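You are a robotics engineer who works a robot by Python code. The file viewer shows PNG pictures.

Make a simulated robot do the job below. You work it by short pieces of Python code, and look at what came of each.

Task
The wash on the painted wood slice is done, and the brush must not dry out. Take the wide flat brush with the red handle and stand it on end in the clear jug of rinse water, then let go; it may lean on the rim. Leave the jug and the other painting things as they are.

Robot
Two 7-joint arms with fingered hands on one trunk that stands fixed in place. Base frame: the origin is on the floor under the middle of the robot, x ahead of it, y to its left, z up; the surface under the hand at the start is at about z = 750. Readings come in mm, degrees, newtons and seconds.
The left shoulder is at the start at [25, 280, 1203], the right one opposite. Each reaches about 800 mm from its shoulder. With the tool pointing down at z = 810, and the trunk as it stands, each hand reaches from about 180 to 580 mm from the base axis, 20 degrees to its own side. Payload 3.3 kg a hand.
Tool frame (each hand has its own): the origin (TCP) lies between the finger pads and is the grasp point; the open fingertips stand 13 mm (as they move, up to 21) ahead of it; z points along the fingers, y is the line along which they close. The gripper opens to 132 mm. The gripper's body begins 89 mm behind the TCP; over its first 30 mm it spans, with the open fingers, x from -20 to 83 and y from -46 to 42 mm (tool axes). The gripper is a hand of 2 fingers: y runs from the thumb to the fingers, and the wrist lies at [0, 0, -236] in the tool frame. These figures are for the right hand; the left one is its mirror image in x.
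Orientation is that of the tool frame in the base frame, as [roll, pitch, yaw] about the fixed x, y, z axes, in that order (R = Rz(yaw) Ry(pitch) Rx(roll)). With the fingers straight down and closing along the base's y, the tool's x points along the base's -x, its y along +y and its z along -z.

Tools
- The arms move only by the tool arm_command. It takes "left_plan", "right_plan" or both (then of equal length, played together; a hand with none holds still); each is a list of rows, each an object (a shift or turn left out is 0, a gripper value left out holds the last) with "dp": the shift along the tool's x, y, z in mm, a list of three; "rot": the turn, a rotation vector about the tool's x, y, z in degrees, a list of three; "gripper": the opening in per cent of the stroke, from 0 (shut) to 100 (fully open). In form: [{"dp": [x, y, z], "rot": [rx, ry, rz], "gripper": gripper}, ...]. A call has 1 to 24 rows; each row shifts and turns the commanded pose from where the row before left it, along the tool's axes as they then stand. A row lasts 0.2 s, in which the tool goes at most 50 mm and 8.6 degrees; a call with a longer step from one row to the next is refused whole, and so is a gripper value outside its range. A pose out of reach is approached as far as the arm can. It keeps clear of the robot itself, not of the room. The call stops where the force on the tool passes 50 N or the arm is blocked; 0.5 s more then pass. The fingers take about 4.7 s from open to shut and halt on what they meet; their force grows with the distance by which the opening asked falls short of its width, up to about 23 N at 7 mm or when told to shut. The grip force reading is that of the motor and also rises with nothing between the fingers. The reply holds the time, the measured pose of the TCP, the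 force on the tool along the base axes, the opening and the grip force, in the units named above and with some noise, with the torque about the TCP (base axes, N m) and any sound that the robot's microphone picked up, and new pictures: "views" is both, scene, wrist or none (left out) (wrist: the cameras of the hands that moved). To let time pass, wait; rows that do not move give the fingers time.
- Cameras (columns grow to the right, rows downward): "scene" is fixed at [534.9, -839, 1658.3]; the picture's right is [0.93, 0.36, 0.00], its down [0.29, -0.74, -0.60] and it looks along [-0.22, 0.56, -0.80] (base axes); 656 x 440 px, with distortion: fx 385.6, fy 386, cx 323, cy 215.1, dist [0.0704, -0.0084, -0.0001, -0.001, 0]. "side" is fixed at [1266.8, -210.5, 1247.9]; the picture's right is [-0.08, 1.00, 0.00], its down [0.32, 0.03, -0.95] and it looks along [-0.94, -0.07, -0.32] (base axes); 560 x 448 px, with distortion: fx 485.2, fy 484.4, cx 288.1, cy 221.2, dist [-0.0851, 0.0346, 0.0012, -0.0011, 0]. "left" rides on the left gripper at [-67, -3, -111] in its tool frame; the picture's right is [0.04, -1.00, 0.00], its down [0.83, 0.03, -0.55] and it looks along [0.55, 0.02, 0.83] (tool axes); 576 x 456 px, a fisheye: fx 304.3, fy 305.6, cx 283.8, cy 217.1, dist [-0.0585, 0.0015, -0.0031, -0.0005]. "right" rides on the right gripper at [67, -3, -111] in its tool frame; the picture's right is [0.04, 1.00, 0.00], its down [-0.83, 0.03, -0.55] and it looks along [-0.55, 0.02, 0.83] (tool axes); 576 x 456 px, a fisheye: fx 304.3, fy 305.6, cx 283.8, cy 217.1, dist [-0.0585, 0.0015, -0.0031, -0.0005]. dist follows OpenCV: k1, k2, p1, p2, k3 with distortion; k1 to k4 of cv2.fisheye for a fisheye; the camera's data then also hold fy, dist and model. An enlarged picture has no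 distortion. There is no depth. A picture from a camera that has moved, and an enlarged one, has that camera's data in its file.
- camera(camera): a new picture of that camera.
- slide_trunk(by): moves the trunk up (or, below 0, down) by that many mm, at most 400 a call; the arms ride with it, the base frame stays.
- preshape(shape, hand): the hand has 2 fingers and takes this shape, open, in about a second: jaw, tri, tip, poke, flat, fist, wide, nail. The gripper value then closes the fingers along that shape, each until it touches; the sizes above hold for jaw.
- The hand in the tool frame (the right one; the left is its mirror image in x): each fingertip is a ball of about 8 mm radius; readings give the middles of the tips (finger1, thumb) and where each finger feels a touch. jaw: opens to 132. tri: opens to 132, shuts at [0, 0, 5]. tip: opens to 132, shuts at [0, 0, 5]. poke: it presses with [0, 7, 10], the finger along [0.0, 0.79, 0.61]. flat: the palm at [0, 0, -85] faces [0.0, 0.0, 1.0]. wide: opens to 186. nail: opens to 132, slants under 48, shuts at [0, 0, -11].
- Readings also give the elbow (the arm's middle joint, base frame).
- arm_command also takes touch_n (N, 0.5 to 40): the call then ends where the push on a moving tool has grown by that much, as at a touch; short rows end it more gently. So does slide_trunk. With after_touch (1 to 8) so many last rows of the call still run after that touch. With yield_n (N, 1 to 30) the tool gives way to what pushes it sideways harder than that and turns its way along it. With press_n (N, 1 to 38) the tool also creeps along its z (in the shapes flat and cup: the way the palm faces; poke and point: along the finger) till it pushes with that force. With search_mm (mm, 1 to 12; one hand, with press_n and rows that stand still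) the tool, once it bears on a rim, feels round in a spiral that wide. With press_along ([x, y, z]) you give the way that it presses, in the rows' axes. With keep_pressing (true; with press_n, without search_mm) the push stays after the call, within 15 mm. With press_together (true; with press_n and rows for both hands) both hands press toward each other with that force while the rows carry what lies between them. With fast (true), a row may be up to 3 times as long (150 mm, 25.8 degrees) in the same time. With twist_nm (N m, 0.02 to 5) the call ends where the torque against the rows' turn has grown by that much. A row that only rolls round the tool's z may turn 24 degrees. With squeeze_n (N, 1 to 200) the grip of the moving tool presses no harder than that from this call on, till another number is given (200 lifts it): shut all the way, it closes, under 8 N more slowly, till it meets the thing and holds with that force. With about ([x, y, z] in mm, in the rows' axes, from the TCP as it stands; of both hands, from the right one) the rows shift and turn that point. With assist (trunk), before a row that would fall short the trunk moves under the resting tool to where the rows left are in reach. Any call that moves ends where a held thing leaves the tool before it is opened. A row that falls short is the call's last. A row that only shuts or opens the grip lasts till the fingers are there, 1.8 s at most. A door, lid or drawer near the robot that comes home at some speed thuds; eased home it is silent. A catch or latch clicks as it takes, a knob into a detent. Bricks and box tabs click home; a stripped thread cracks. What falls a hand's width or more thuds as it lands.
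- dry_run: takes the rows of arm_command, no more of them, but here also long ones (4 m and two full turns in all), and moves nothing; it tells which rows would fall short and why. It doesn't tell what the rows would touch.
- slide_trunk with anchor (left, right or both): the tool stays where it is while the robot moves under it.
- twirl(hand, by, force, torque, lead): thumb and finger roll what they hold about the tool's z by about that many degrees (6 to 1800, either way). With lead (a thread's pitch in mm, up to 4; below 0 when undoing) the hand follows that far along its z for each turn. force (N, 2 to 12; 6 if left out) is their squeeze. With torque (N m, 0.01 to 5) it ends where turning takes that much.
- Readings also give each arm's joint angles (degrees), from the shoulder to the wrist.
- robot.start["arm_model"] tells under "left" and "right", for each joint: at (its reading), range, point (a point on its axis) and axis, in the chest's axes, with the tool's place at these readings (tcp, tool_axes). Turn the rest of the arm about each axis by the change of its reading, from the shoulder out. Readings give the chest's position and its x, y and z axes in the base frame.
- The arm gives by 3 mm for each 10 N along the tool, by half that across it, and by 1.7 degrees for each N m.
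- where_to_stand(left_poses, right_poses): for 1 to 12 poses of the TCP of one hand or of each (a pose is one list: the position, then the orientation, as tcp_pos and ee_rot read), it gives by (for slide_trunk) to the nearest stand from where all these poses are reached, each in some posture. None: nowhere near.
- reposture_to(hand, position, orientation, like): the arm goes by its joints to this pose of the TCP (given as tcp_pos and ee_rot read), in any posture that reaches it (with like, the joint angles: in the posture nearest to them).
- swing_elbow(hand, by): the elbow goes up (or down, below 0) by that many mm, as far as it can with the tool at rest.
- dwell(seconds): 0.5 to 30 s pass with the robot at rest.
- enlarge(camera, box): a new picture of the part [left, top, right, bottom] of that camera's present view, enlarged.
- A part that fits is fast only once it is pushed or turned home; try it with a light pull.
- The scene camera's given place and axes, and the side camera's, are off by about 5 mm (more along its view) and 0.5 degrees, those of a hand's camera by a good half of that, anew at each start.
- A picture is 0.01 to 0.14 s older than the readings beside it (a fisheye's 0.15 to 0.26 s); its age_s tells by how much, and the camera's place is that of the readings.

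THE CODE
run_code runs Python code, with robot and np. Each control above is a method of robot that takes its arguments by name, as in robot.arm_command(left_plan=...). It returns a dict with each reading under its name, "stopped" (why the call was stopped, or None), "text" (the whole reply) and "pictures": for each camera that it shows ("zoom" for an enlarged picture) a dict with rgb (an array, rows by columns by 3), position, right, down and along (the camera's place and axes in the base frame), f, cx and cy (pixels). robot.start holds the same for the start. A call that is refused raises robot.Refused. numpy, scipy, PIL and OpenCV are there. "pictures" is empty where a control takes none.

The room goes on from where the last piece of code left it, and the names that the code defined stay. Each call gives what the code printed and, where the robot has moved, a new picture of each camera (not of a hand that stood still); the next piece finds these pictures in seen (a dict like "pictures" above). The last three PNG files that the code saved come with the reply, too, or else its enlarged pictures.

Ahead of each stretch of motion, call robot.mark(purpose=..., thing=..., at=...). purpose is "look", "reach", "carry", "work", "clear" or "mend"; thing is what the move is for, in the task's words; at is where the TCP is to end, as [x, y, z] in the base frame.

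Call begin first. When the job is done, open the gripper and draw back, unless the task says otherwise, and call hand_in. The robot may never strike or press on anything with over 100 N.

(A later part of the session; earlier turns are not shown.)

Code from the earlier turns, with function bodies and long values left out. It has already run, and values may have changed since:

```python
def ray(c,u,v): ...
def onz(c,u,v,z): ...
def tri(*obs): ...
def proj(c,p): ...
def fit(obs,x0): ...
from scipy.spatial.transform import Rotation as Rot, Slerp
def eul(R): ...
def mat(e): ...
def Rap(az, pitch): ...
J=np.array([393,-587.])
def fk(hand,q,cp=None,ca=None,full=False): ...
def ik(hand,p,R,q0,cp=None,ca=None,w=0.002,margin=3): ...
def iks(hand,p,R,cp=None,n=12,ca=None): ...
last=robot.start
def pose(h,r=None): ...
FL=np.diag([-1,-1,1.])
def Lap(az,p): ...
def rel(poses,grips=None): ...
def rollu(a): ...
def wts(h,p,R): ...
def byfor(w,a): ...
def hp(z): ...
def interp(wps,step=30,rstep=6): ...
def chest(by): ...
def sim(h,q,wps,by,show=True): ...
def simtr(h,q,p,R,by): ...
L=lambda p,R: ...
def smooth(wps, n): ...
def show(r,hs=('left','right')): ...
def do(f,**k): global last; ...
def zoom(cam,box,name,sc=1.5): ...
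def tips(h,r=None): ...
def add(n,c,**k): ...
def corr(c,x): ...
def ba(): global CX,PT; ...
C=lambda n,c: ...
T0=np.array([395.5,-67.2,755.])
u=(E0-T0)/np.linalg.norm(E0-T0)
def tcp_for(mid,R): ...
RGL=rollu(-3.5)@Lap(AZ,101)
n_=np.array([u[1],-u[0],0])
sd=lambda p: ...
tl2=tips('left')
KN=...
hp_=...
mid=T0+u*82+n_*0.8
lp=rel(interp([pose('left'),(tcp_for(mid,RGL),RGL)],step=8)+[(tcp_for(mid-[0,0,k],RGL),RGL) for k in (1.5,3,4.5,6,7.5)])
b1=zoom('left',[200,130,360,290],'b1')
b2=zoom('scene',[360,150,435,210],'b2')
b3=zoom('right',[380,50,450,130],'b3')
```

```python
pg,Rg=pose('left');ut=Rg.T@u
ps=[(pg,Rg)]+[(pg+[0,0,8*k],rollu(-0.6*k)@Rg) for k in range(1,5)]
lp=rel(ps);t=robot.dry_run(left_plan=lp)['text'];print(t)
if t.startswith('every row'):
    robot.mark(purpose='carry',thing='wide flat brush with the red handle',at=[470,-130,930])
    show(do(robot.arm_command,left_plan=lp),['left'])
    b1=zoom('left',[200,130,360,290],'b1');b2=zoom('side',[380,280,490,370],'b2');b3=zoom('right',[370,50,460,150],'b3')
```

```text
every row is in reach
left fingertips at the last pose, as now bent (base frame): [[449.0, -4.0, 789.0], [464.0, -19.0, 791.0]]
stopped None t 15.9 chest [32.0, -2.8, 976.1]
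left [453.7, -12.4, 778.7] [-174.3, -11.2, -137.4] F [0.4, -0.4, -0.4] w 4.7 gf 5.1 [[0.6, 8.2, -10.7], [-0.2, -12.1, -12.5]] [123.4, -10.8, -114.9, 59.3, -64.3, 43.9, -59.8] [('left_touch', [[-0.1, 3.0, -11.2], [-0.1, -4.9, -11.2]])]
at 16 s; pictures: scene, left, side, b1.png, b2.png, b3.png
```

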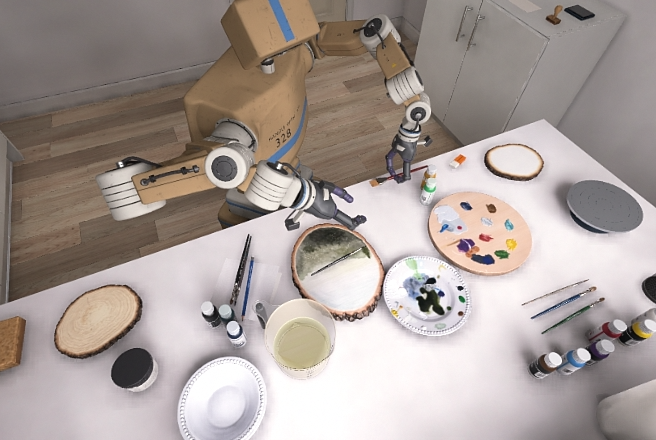

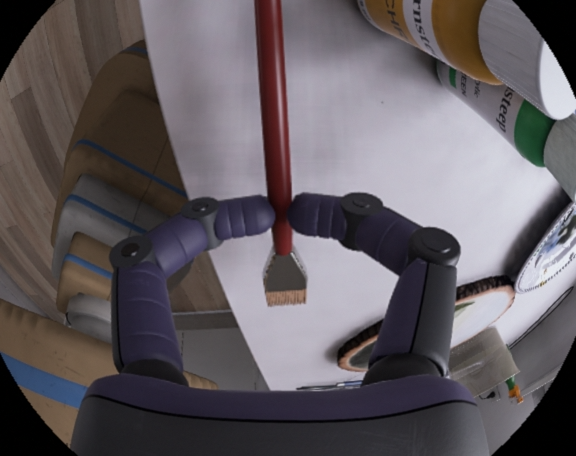

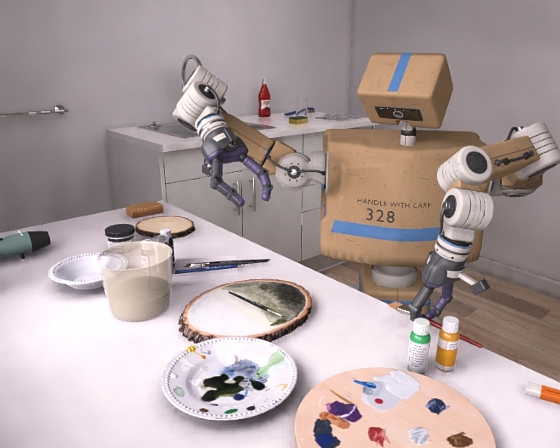

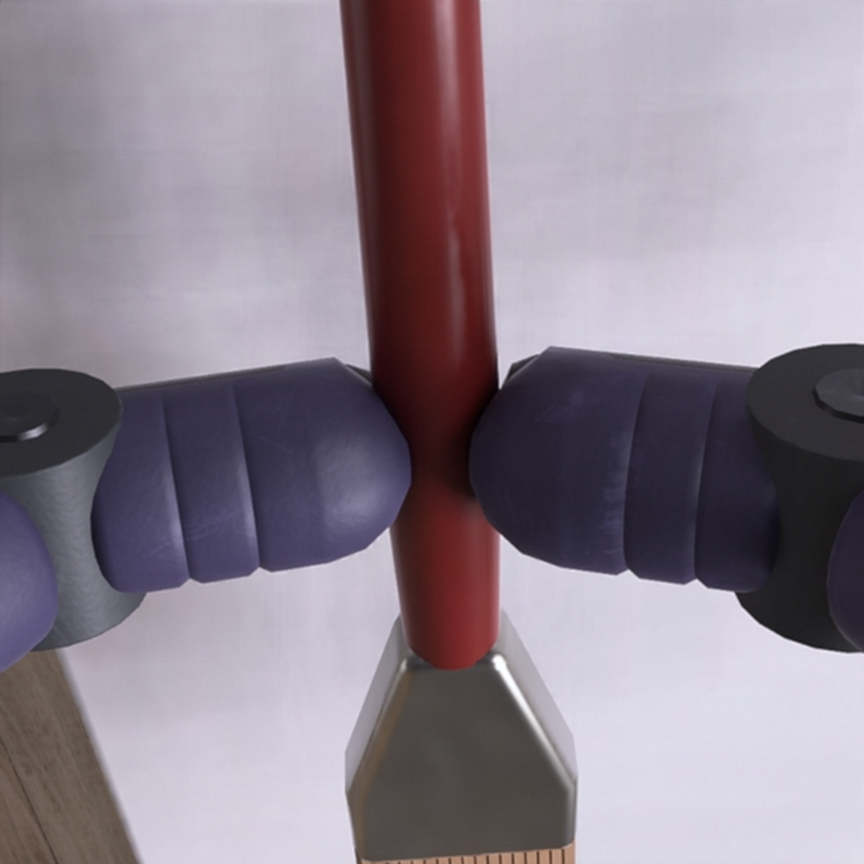

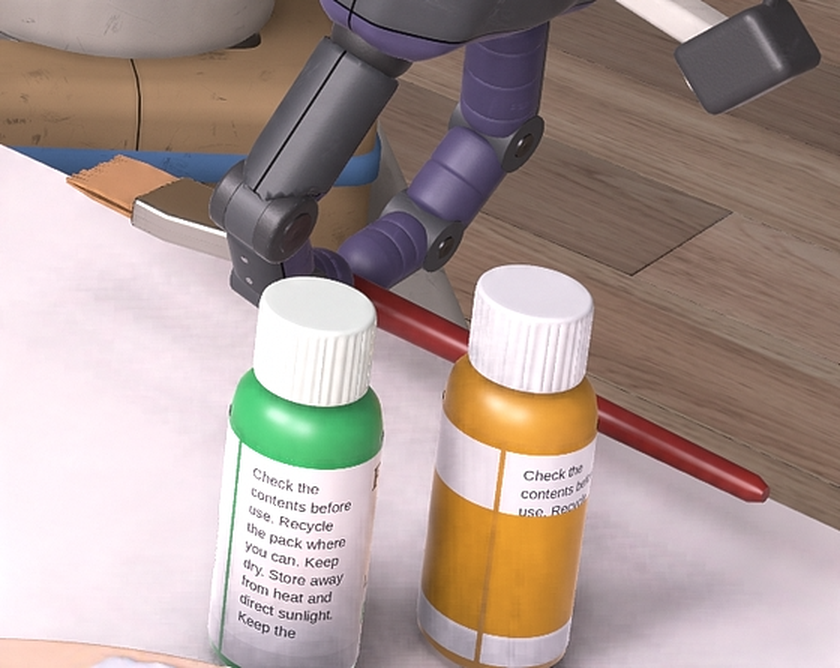

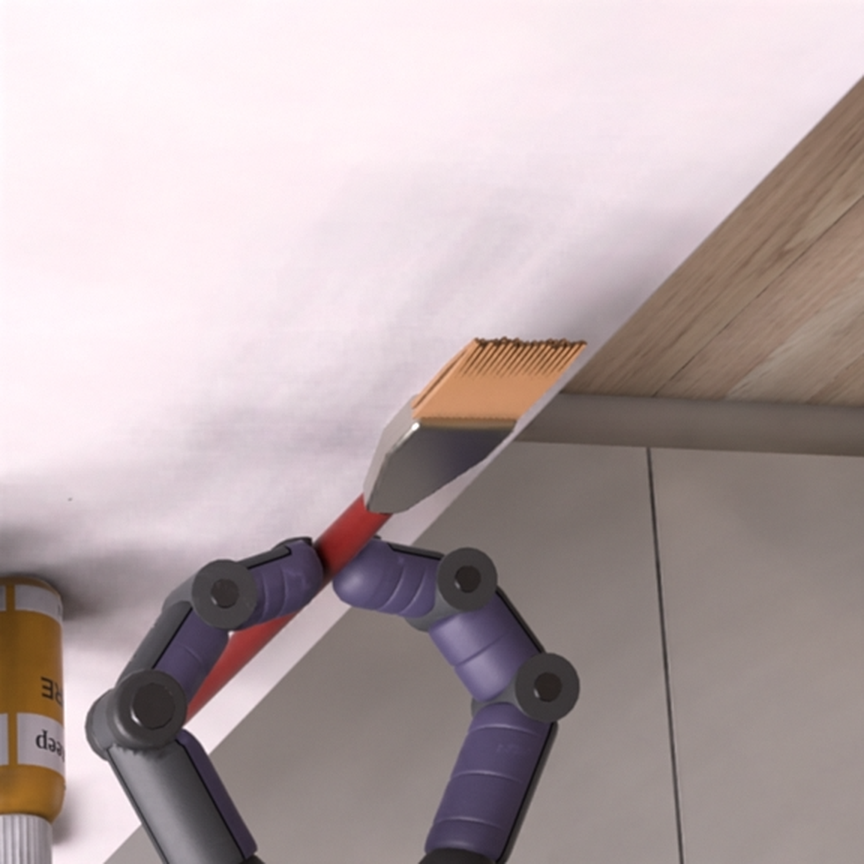

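```python
pl,Rl=pose('left');pr,Rr=pose('right')
PIN=np.array([0,-1.7,-7.5])
print('handle in left cam',[(s,proj(C('left',seen['left']),pl+Rl@(PIN+ut*(s-83)))[0]) for s in (140,150,160,170)])
H=np.array([470,-130,915.]);RHL=Lap(-45,20)
HG=H+RHL@(PIN+ut*80);RHR=Rap(45,42)@FL
PRE=HG-RHR[:,2]*5-np.array([.707,.707,0])*32
lps=smooth([(pl,Rl),(np.array([447,-28,850.]),rollu(-17)@Lap(36,90)),(H,RHL)],22)
rps=smooth([(pr,Rr),(PRE+np.array([-30,-50,0]),RHR),(PRE,RHR)],16);rps=[rps[0]]*6+rps
def hand_pts(p,R,sx):
    return p+np.array([[0,0,0],[0,40,-10],[0,-40,-10],[0,55,-45],[0,-55,-45],[0,46,-90],[0,-46,-90],[sx*80,0,-115],[sx*60,0,-105],[0,0,-160],[0,0,-236]])@R.T
for (p,R),(p2,R2) in zip(lps,rps):
    pts=np.vstack([[p+R@(PIN+ut*(s-83)) for s in range(0,201,20)],hand_pts(p,R,-1)])
    cl=min(np.hypot(np.maximum(np.linalg.norm(pts[:,:2]-PT[k][:2],axis=1)-17,0),np.maximum(pts[:,2]-843,0)).min() for k in('gc','yc'))
    print(p,round(cl),round(pts[:,2].min()),round(np.linalg.norm(pts[:,None]-hand_pts(p2,R2,1)[None],axis=2).min()))
lp,rp=rel(lps),rel(rps)
print(max(np.linalg.norm(r['rot']) for r in lp),robot.dry_run(left_plan=lp,right_plan=rp)['text'])
for az,sg in ((0,1),(-15,1),(-30,1),(20,-1),(35,-1)):
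    a=np.radians(az);hh=np.array([np.cos(a),np.sin(a),0]);ld=sg*np.array([np.sin(a),-np.cos(a)])
    RPJ=Rot.from_rotvec(hh*np.radians(sg*22-9)).as_matrix()@Rap(az,42)@FL
    rw=[(pr,Rr),(PRE,RHR),(HG,RHR),(np.r_[J+ld*55,1060],RPJ),(np.r_[J+ld*80,905],RPJ)]
    lw=[(pl,Rl),lps[8],(H,RHL),(H,RHL),(H,RHL)]
    print(az,sg,RPJ@RHR.T@RHL@ut,robot.dry_run(left_plan=rel(lw),right_plan=rel(rw))['text'].split('\n')[0])
    sim('right',last['right_joint angles'],[rw[0]]+rw[2:],(np.array(last['chest position']),np.array(last['chest axes'])))
```

```text
handle in left cam [(140, array([278.4,  73.2])), (150, array([276.9,  43.4])), (160, array([275.4,  13.1])), (170, array([273.8, -16.9]))]
[453.7 -12.4 778.7] 37 779 335
[452.4 -14.6 791. ] 35 791 327
[450.7 -17.4 807.2] 33 807 317
[448.9 -20.8 825.4] 30 823 305
[447.4 -24.7 842.1] 36 835 294
[447.  -29.4 852. ] 46 840 284
[447.  -34.5 859.3] 56 842 274
[447.1 -40.1 866.5] 67 844 257
[447.2 -46.  873.5] 79 845 238
[447.4 -52.2 880.2] 92 846 218
[447.9 -58.7 886.4] 102 846 198
[448.5 -65.4 892.1] 107 845 177
[449.4 -72.3 897.1] 107 845 157
[450.6 -79.2 901.4] 107 844 138
[452.2 -86.1 905.1] 105 843 120
[454.  -92.9 908.1] 104 842 105
[456.1 -99.6 910.5] 103 841 92
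[ 458.4 -106.   912.2] 102 839 82
[ 460.9 -112.   913.5] 102 838 75
[ 463.4 -117.5  914.3] 102 837 72
[ 465.9 -122.4  914.7] 103 837 61
[ 468.1 -126.6  914.9] 103 836 47
[ 470. -130.  915.] 104 836 36
6.517838339798706 every row is in reach
left fingertips at the last pose, as now bent (base frame): [[469.0, -116.0, 918.0], [454.0, -131.0, 918.0]]
right fingertips at the last pose, as now bent (base frame): [[429.0, -138.0, 998.0], [470.0, -180.0, 999.0]]
0 1 [-0.  -0.4  0.9] every row is in reach
   right [ 472.6 -135.1  996.6] [-11.5 145.   43.4 114.3 -23.3  20.7  48.6] err 0.0 elbow [ 151.3 -431.4 1203.2]
   right [ 393. -642. 1060.] [ 17.  128.8  -6.9  57.7 -57.7  60.3   5.5] err 0.2 elbow [  48.3 -509.5 1156.5]
   right [ 393. -667.  905.] [ 46.2 108.6 -28.9  72.7 -58.3  37.2  -3. ] err 0.2 elbow [  18.7 -560.6 1052.9]
-15 1 [-0.1 -0.4  0.9] every row is in reach
   right [ 472.6 -135.1  996.6] [-11.5 145.   43.4 114.3 -23.3  20.7  48.6] err 0.0 elbow [ 151.3 -431.4 1203.2]
   right [ 378.8 -640.1 1060. ] [ 32.3 124.3  -0.3  75.1 -69.3  34.4  19.4] err 0.1 elbow [   7.1 -520.9 1135.8]
   right [ 372.3 -664.3  905. ] [ 71.5 113.5 -46.2  93.4 -58.   18.3  16.7] err 0.2 elbow [ -29.6 -555.5 1035.7]
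-30 1 [-0.2 -0.3  0.9] every row is in reach
   right [ 472.6 -135.1  996.6] [-11.5 145.   43.4 114.3 -23.3  20.7  48.6] err 0.0 elbow [ 151.3 -431.4 1203.2]
   right [ 365.5 -634.6 1060. ] [ 38.3 124.    2.8  89.7 -75.   18.6  39.5] err 0.0 elbow [  -9.7 -521.  1130.5]
   right [ 353.  -656.3  905. ] [ 76.  117.8 -47.4 109.8 -60.4   2.7  37.7] err 0.2 elbow [ -52.9 -547.7 1036.4]
20 -1 [-0.1  0.4  0.9] every row is in reach
   right [ 472.6 -135.1  996.6] [-11.5 145.   43.4 114.3 -23.3  20.7  48.6] err 0.0 elbow [ 151.3 -431.4 1203.2]
   right [ 374.2 -535.3 1060. ] [ 51.5 122.9  -1.5 110.7 -66.5  21.3  -7.6] err 0.0 elbow [ -39.1 -525.3 1108.3]
   right [ 365.6 -511.8  905. ] [ 80.9 121.  -48.2 137.4 -52.8  -1.3  -5.9] err 0.1 elbow [ -71.9 -540.7 1031.6]
35 -1 [-0.2  0.3  0.9] every row is in reach
   right [ 472.6 -135.1  996.6] [-11.5 145.   43.4 114.3 -23.3  20.7  48.6] err 0.0 elbow [ 151.3 -431.4 1203.2]
   right [ 361.5 -541.9 1060. ] [ 55.1 121.1  -8.1  98.8 -66.1  35.9 -29.5] err 0.1 elbow [ -39.8 -531.9 1095.1]
   right [ 347.1 -521.5  905. ] [ 89.9 124.3 -58.6 125.6 -49.8  18.5 -29.7] err 0.1 elbow [ -91.9 -534.5 1009.6]
at 16 s; pictures: scene, side
```

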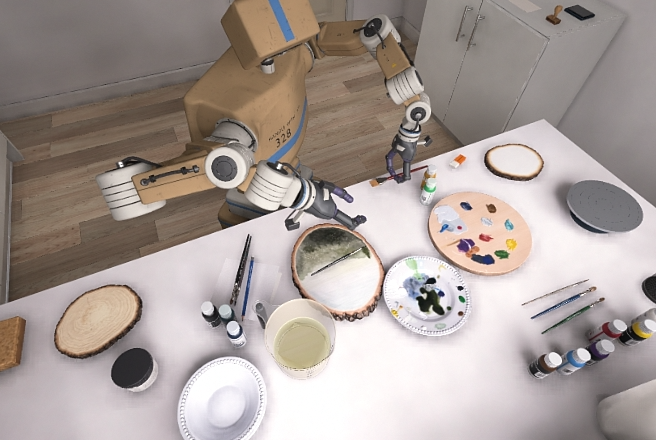

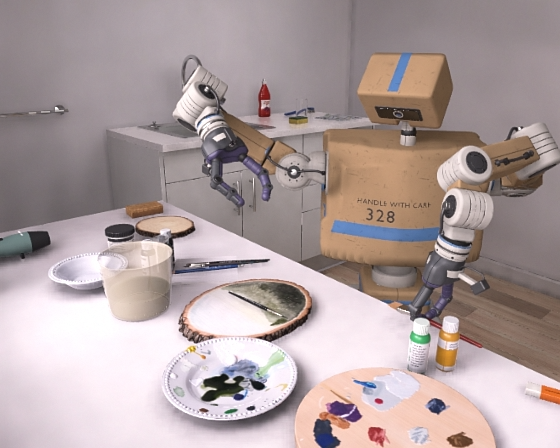

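```python
for r_ in rp[12:]: r_['gripper']=19
show(do(robot.arm_command,left_plan=lp,right_plan=rp))
def around(cam,p,w,h=None):
    c=C(cam,robot.camera(camera=cam)['pictures'][cam]);x,y=proj(c,p)[0];h=h or w
    return [int(x-w/2),int(y-h/2),int(x+w/2),int(y+h/2)]
pl,Rl=pose('left');cen=pl+Rl@(PIN+ut*40)
c1=zoom('side',around('side',cen,170,136),'c1',2);c2=zoom('scene',around('scene',cen,110,74),'c2',2);c3=zoom('right',[170,20,400,290],'c3')
```

```text
stopped None t 20.7 chest [31.5, -1.0, 976.9]
left [470.3, -130.3, 913.9] [179.3, 70.3, 134.7] F [0.6, 0.3, 0.0] w 5.0 gf 5.0 [[0.6, 8.2, -10.7], [-0.2, -12.1, -12.5]] [138.1, -2.9, -115.7, 110.9, -25.8, -38.6, -112.8] [('left_touch', [[0.1, 3.1, -10.0], [-0.4, -5.3, -11.0]])]
right [446.0, -160.4, 1001.9] [179.8, 48.1, -135.2] F [0.4, 1.2, -0.5] w 24.8 gf 0.1 [[0.0, 19.6, 5.3], [0.4, -20.6, 5.2]] [-6.3, 138.0, 44.5, 120.0, -28.6, 22.5, 47.5] []
at 21 s; pictures: scene, right, left, side, c1.png, c2.png, c3.png
```

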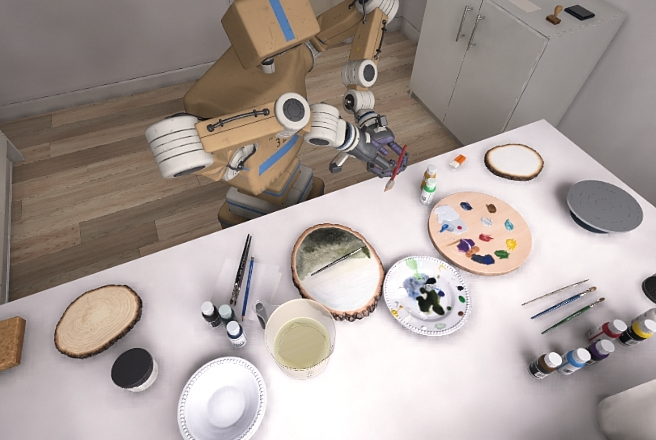

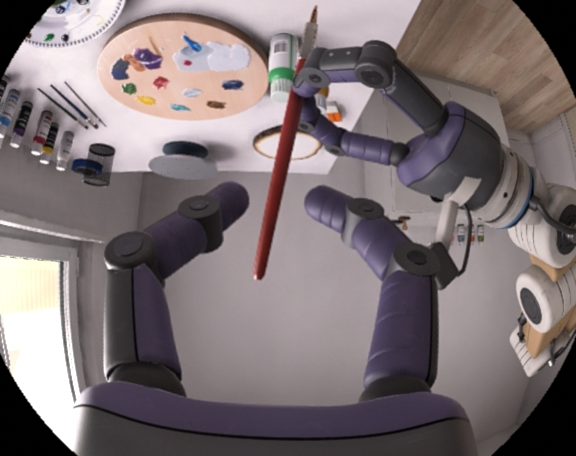

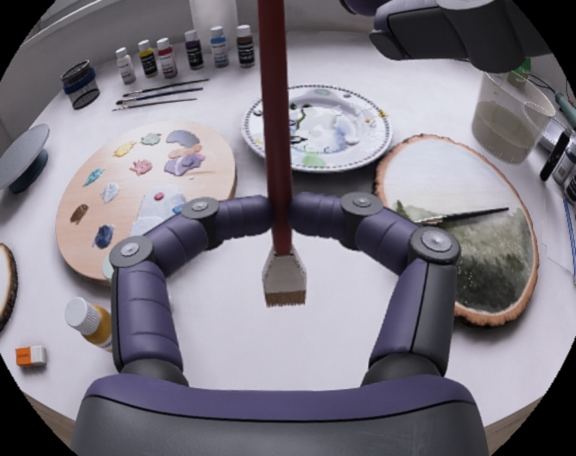

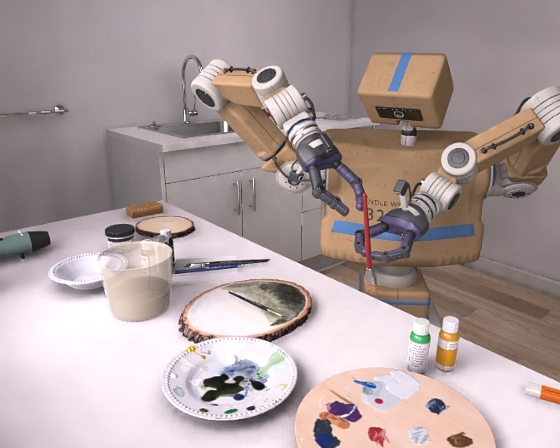

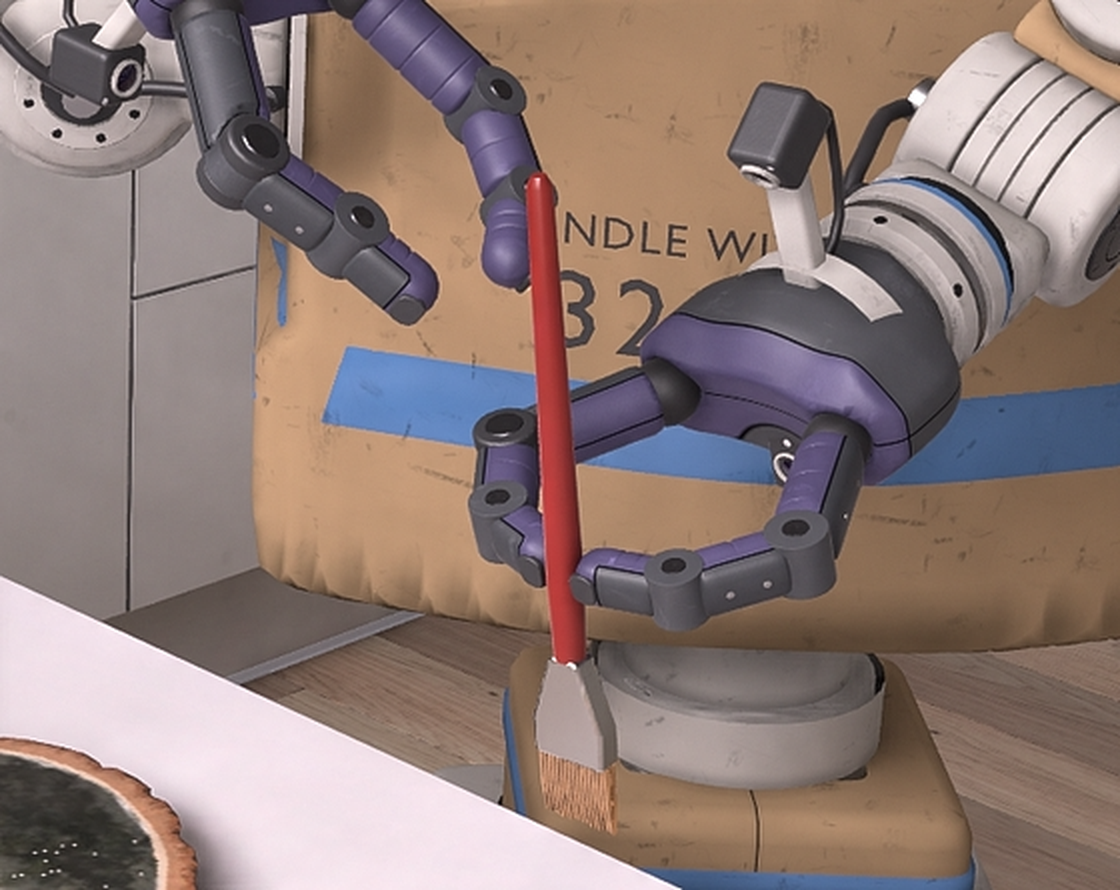

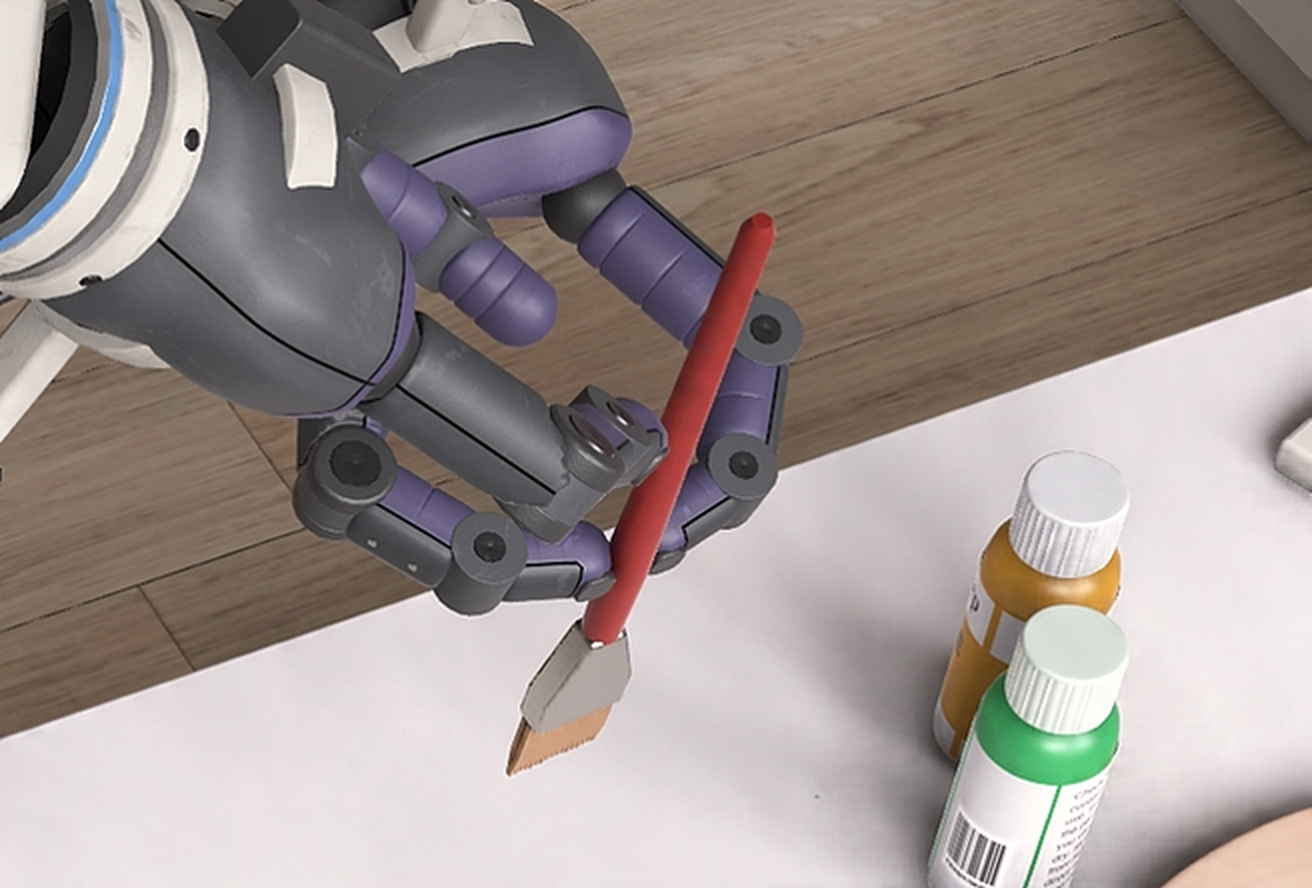

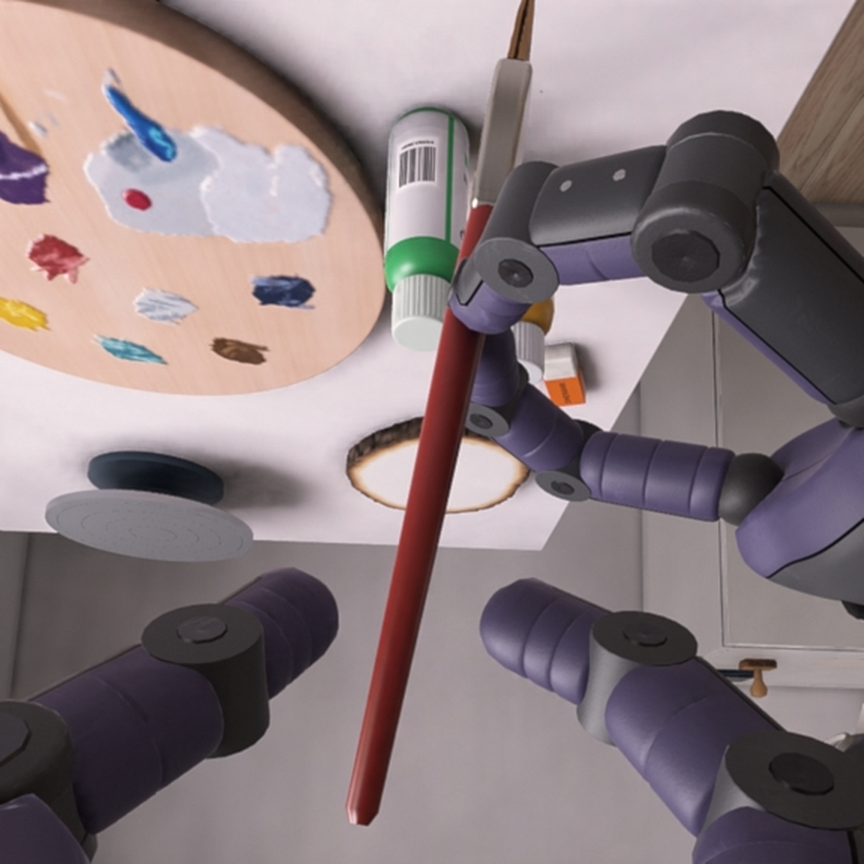

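```python
C1,C2,C3=C('side',c1),C('scene',c2),C('right',c3)
Eh,e=tri((C1,539,175),(C2,763,220),(C3,360,822));print('E',Eh,e,pl+Rl@(PIN+ut*117))
Nh,e=tri((C1,569,657),(C2,602,628),(C3,486,203));print('N',Nh,e,pl+Rl@(PIN+ut*-27))
Th,e=tri((C1,580,823),(C2,551,756));print('T',Th,e,pl+Rl@(PIN+ut*-82))
f1,e=tri((C1,509,261),(C2,521,310),(C3,530,628));print('f1',f1,e)
f2,e=tri((C1,411,290),(C2,630,440),(C3,289,618));print('f2',f2,e,tips('right'))
ub=(Eh-Nh)/np.linalg.norm(Eh-Nh);print(ub*100,np.linalg.norm(Eh-Th))
G2=Eh-ub*38;print(G2,proj(C('left',seen['left']),[G2,f1,f2]))
```

```text
E [ 478.  -141.1 1034.4] [0.6, 0.3, 0.6] [ 476.2 -139.4 1032.1]
N [ 462.1 -123.8  891.1] [0.3, 0.6, 0.9] [ 461.3 -123.6  889.7]
T [ 456.3 -116.7  837.6] [0.3, 0.3] [ 455.6 -117.6  835.4]
f1 [ 434.7 -143.6  998.2] [0.8, 0.7, 1.4]
f2 [ 465.  -171.7  998.3] [0.5, 0.2, 0.6] [[ 434.9 -143.7  998.4]
 [ 463.1 -172.4  998.1]]
[ 10.9 -11.9  98.7] 199.42339771669805
[ 473.8 -136.6  996.9] [[271.2  -0.8]
 [405.   17.4]
 [360.3 -10.6]]
at 21 s; pictures: none, as the robot has not moved
```

```python
pr,Rr=pose('right')
y=RHR[:,1]-ub*(RHR[:,1]@ub);y/=np.linalg.norm(y);z=RHR[:,2]-y*(RHR[:,2]@y);z/=np.linalg.norm(z)
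RH2=np.stack([np.cross(y,z),y,z],1)
G2=Eh-ub*40-[0.8,0.4,0]
PR=np.array([0,-0.5,5.])
tg=G2-RH2@PR
rp=rel(smooth([(pr,Rr),(tg,RH2)],5));t=robot.dry_run(right_plan=rp)['text'];print(t)
if t.startswith('every row'):
    robot.mark(purpose='reach',thing='red handle of the wide flat brush',at=[float(x) for x in tg])
    show(do(robot.arm_command,right_plan=rp));print(tg,eul(RH2),tips('right').mean(0),G2)
    c1=zoom('side',around('side',G2,90,72),'c1',1.5);c2=zoom('scene',around('scene',G2,90,60),'c2',1.5);c3=zoom('left',[190,0,370,90],'c3')
```

```text
every row is in reach
right fingertips at the last pose, as now bent (base frame): [[459.0, -123.0, 997.0], [488.0, -151.0, 991.0]]
stopped None t 21.9 chest [32.0, -1.0, 976.8]
left [470.6, -130.2, 913.8] [179.5, 70.3, 134.7] F [-0.4, 0.4, -0.5] w 5.0 gf 5.6 [[0.6, 8.2, -10.7], [-0.2, -12.1, -12.5]] [138.1, -2.9, -115.7, 111.0, -25.8, -38.6, -112.8] [('left_touch', [[-0.1, 2.8, -10.2], [0.1, -4.8, -10.6]])]
right [470.6, -139.7, 998.1] [166.6, 47.2, -145.1] F [0.2, -0.2, 0.0] w 24.8 gf 0.2 [[0.0, 19.6, 5.3], [0.4, -20.6, 5.2]] [-14.7, 140.3, 46.0, 111.6, -23.5, 26.5, 50.9] []
[ 470.2 -139.4  998.3] [ 166.2   47.5 -145.2] [ 473.2 -137.   994.4] [ 472.8 -136.7  994.9]
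at 22 s; pictures: scene, right, side, c1.png, c2.png, c3.png
```

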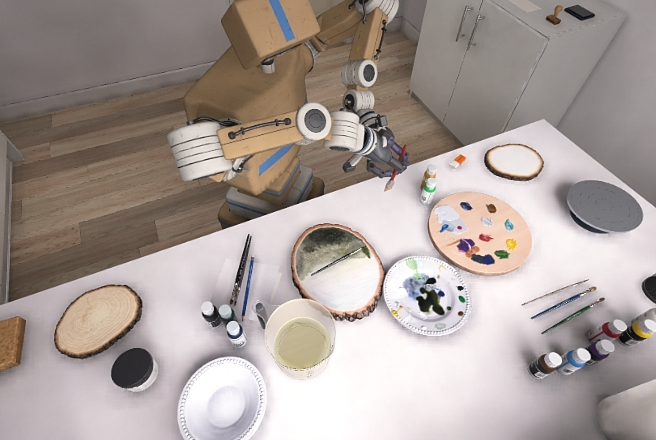

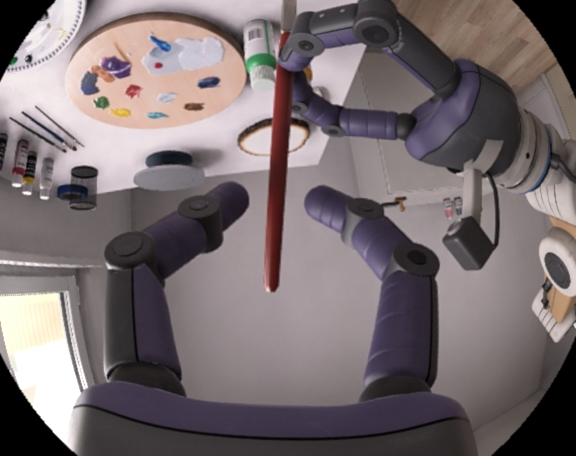

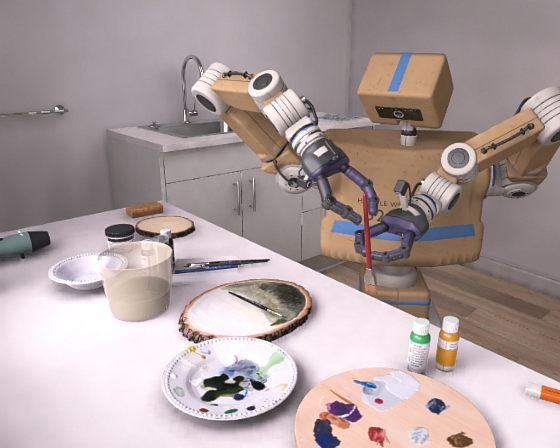

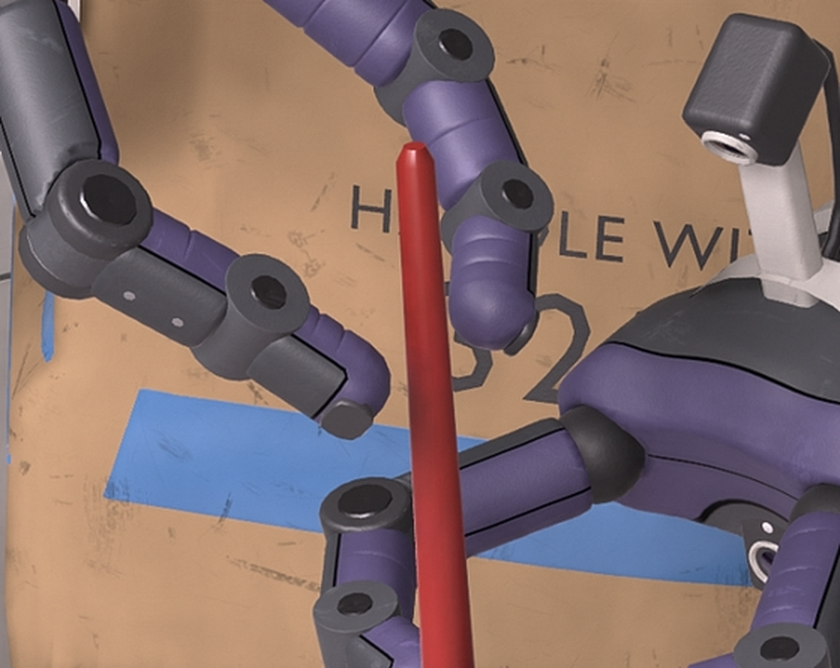

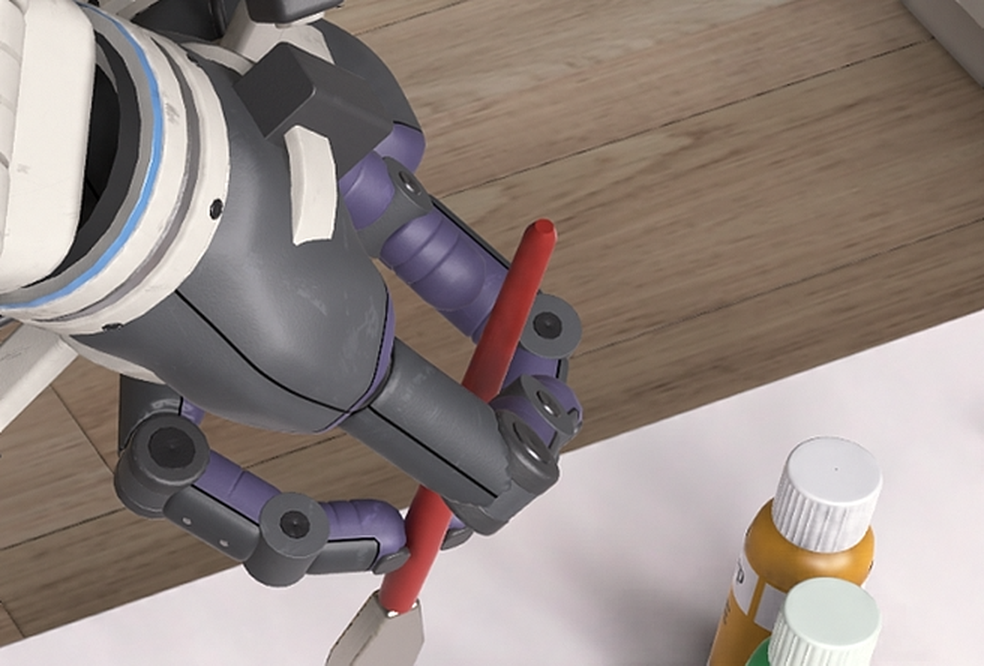

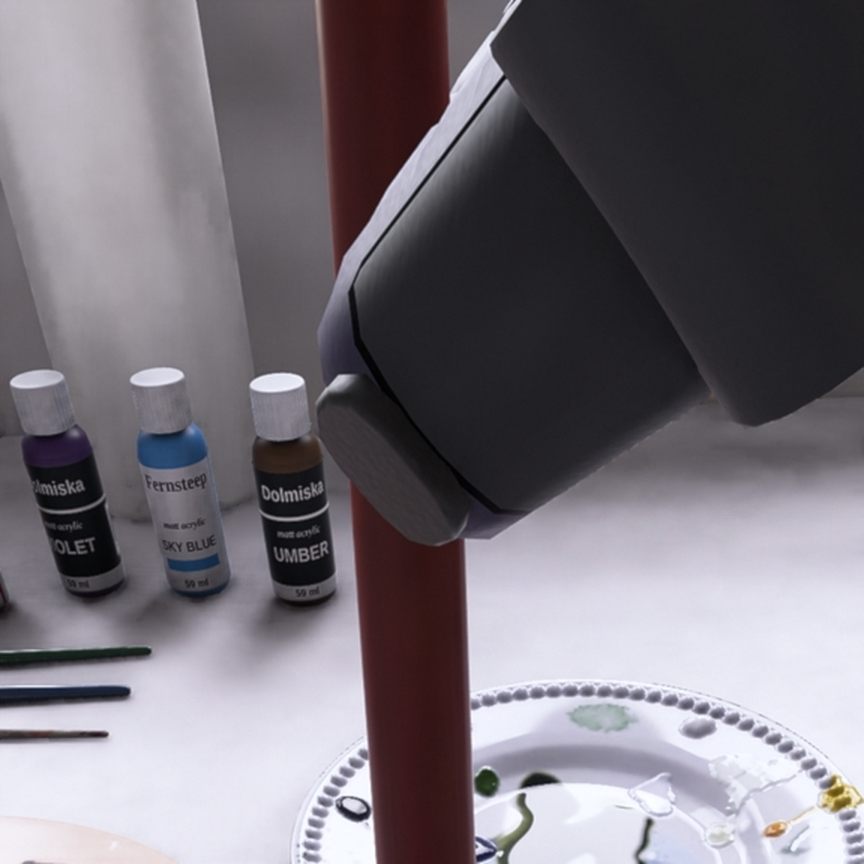

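```python
pr,Rr=pose('right');w_=np.cross(Rr[:,1],ub);w_*=np.sign(w_@Rr[:,2])
C3=C('left',c3);tr=tips('right')
def near(c,a,b,p):
    o,d=ray(c,a,b);return o+d*((p-o)@d)
fb=near(C3,485,372,tr[0]);hb=near(C3,401,450,G2)
print(proj(C3,[tr[0],tr[1],G2]),fb,hb,'handle ahead of the pinch line by',(hb-fb)@w_)
C1=C('side',c1)
print(near(C1,492,308,tr[0])-tr[0],near(C1,346,381,tr[1])-tr[1],near(C1,428,345,G2)-tr.mean(0),w_)
```

```text
[[402.2 275.2]
 [425.4 235.3]
 [417.1 243.2]] [ 455.5 -124.9  993.6] [ 471.5 -132.9  984.4] handle ahead of the pinch line by 5.739111402936838
[ 0.1 -0.1 -0.3] [-0.1 -0.3  0.1] [-0.1  1.3 -0.2] [0.7 0.7 0. ]
at 22 s; pictures: none, as the robot has not moved
```

```python
r=robot.camera(camera='left');print(r['text']);print({k:v for k,v in r['pictures']['left'].items() if k!='rgb'})
print({k:v for k,v in c3.items() if k!='rgb'})
d1=zoom('side',around('side',G2,90,72),'d1',1.5);d2=zoom('right',[190,130,370,310],'d2');d3=zoom('left',[190,0,370,90],'d3')
print({k:v for k,v in d3.items() if k!='rgb'})
```

```text
taken
{'position': array([ 410.2,  -74.6, 1014. ]), 'right': array([-0.7, -0.7, -0. ]), 'down': array([-0.5,  0.6, -0.6]), 'along': array([ 0.4, -0.4, -0.8]), 'f': 304.3, 'cx': 283.8, 'cy': 217.1, 'fy': 305.6, 'dist': array([-0.1,  0. , -0. , -0. ]), 'model': 'fisheye', 'age_s': 0.241}
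{'position': array([ 410.2,  -74.6, 1014. ]), 'right': array([-0.7, -0.7, -0. ]), 'down': array([-0.5,  0.6, -0.6]), 'along': array([ 0.4, -0.4, -0.8]), 'f': 1092.3000000000002, 'cx': 452.04999999999995, 'cy': 1197.5500000000002, 'age_s': 0.241}
{'position': array([ 410.2,  -74.6, 1014. ]), 'right': array([-0.7, -0.7, -0. ]), 'down': array([-0.5,  0.6, -0.6]), 'along': array([ 0.4, -0.4, -0.8]), 'f': 1092.3000000000002, 'cx': 452.04999999999995, 'cy': 1197.5500000000002, 'age_s': 0.241}
at 22 s; pictures: d1.png, d2.png, d3.png
```

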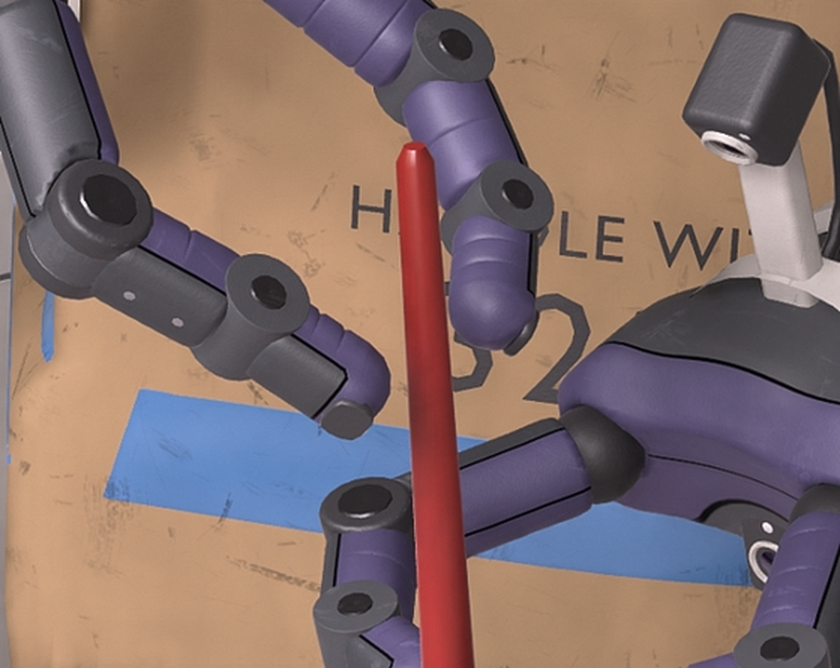

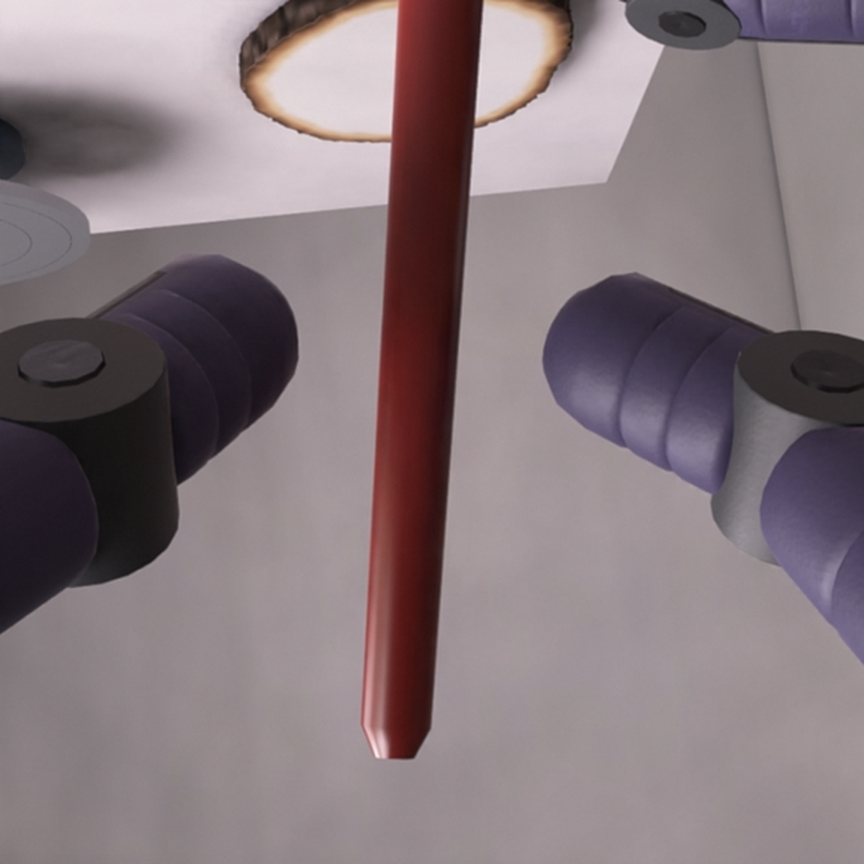

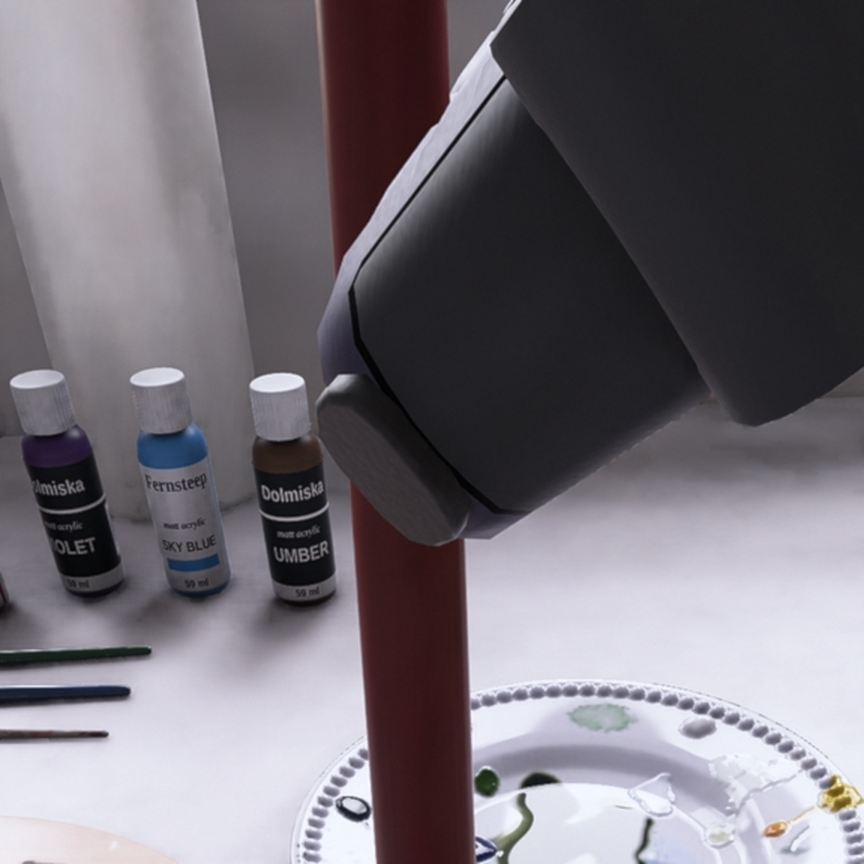

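```python
show(do(robot.dwell,seconds=0.5))
d1=zoom('side',around('side',G2,90,72),'d1',1.5);d3=zoom('left',[190,0,370,90],'d3')
print(proj(C('left',d3),tips('right')))
```

```text
stopped None t 22.4 chest [31.8, -1.0, 976.8]
left [470.5, -130.1, 913.8] [179.5, 70.3, 134.7] F [-0.7, -0.6, 0.0] w 5.0 gf 4.8 [[0.6, 8.2, -10.7], [-0.2, -12.1, -12.5]] [138.1, -2.9, -115.7, 111.0, -25.8, -38.6, -112.8] [('left_touch', [[0.1, 3.1, -9.3], [0.0, -5.2, -11.9]])]
right [470.2, -139.7, 998.2] [166.7, 47.3, -144.9] F [-0.1, 0.8, -0.1] w 24.8 gf 0.1 [[0.0, 19.6, 5.3], [0.4, -20.6, 5.2]] [-14.7, 140.2, 46.0, 111.7, -23.5, 26.4, 50.8] []
[[405.4 276.7]
 [426.1 235.4]]
at 22 s; pictures: scene, side, d1.png, d3.png
```

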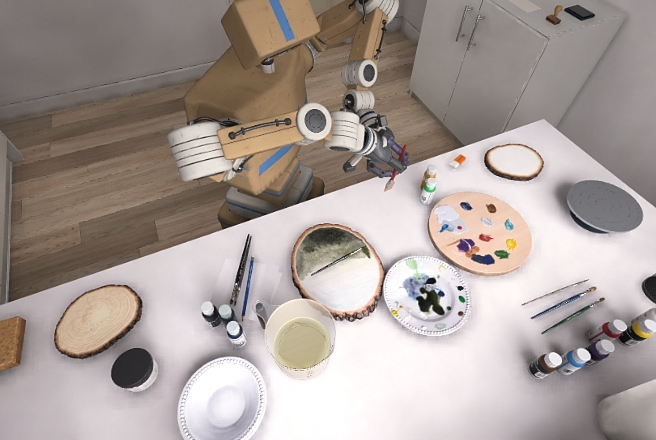

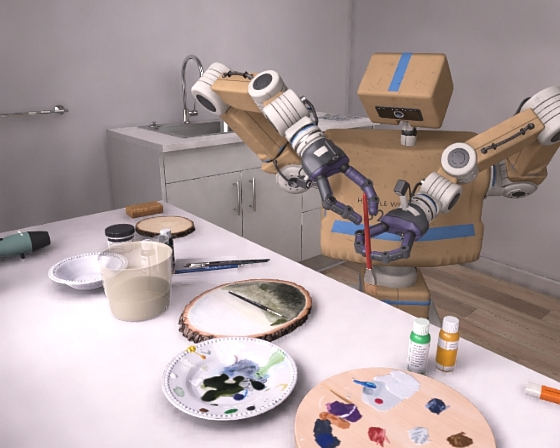

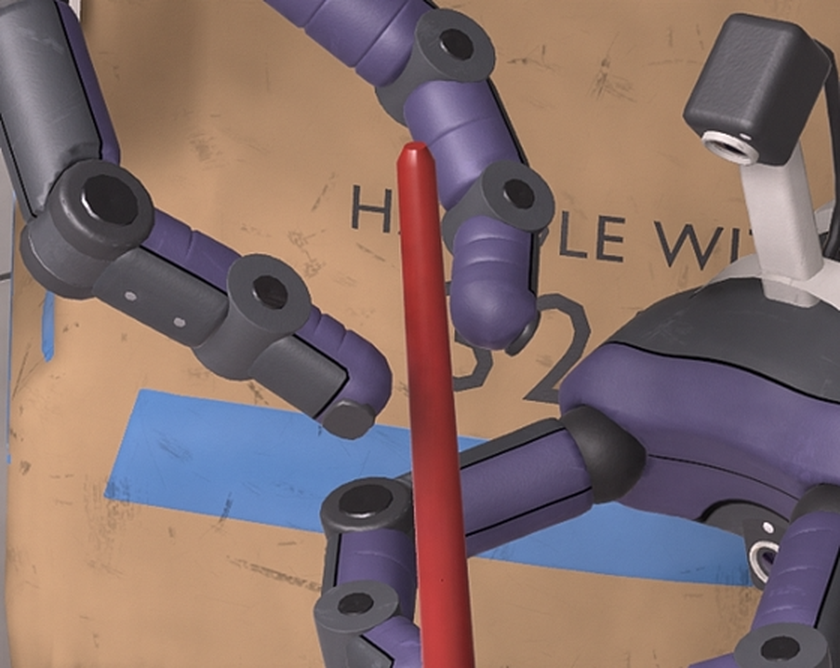

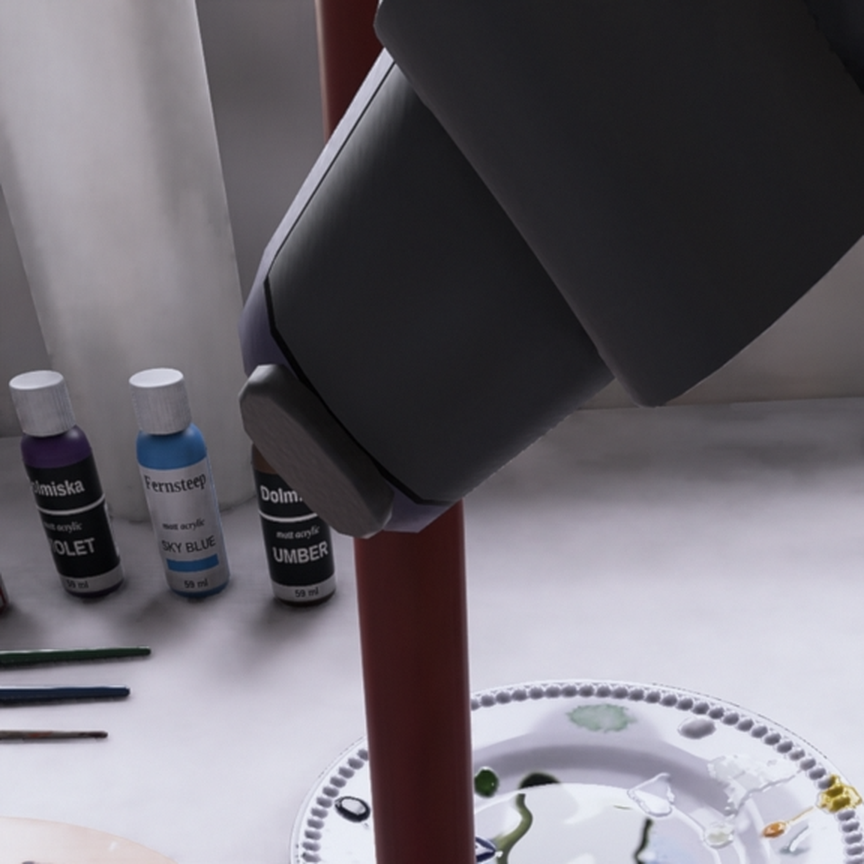

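```python
pr,Rr=pose('right')
show(do(robot.arm_command,right_plan=[{'dp':[float(x) for x in Rr.T@(w_*1.7)],'gripper':15},{'gripper':0},{'gripper':0},{'gripper':0}],squeeze_n=7))
d1=zoom('side',around('side',G2-[0,0,40],130,104),'d1',1.5);d2=zoom('right',[190,130,370,310],'d2');d3=zoom('left',[190,0,370,90],'d3')
```

```text
stopped None t 24.1 chest [31.8, -1.0, 976.8]
left [470.5, -130.2, 913.9] [179.5, 70.3, 134.7] F [-0.1, 1.1, 0.2] w 5.0 gf 4.9 [[0.6, 8.2, -10.7], [-0.2, -12.1, -12.5]] [138.1, -2.9, -115.7, 110.9, -25.8, -38.6, -112.8] [('left_touch', [[0.0, 2.9, -11.5], [0.2, -4.6, -11.2]])]
right [472.5, -138.2, 996.8] [166.7, 47.3, -144.9] F [0.6, 0.2, -0.9] w 6.9 gf 6.8 [[0.1, 10.4, 5.4], [0.1, -10.7, 4.4]] [-15.0, 140.5, 46.0, 111.5, -23.4, 26.2, 50.8] [('right_touch', [[0.3, 4.9, 5.4], [-0.5, -5.7, 4.2]])]
at 24 s; pictures: scene, right, side, d1.png, d2.png, d3.png
```

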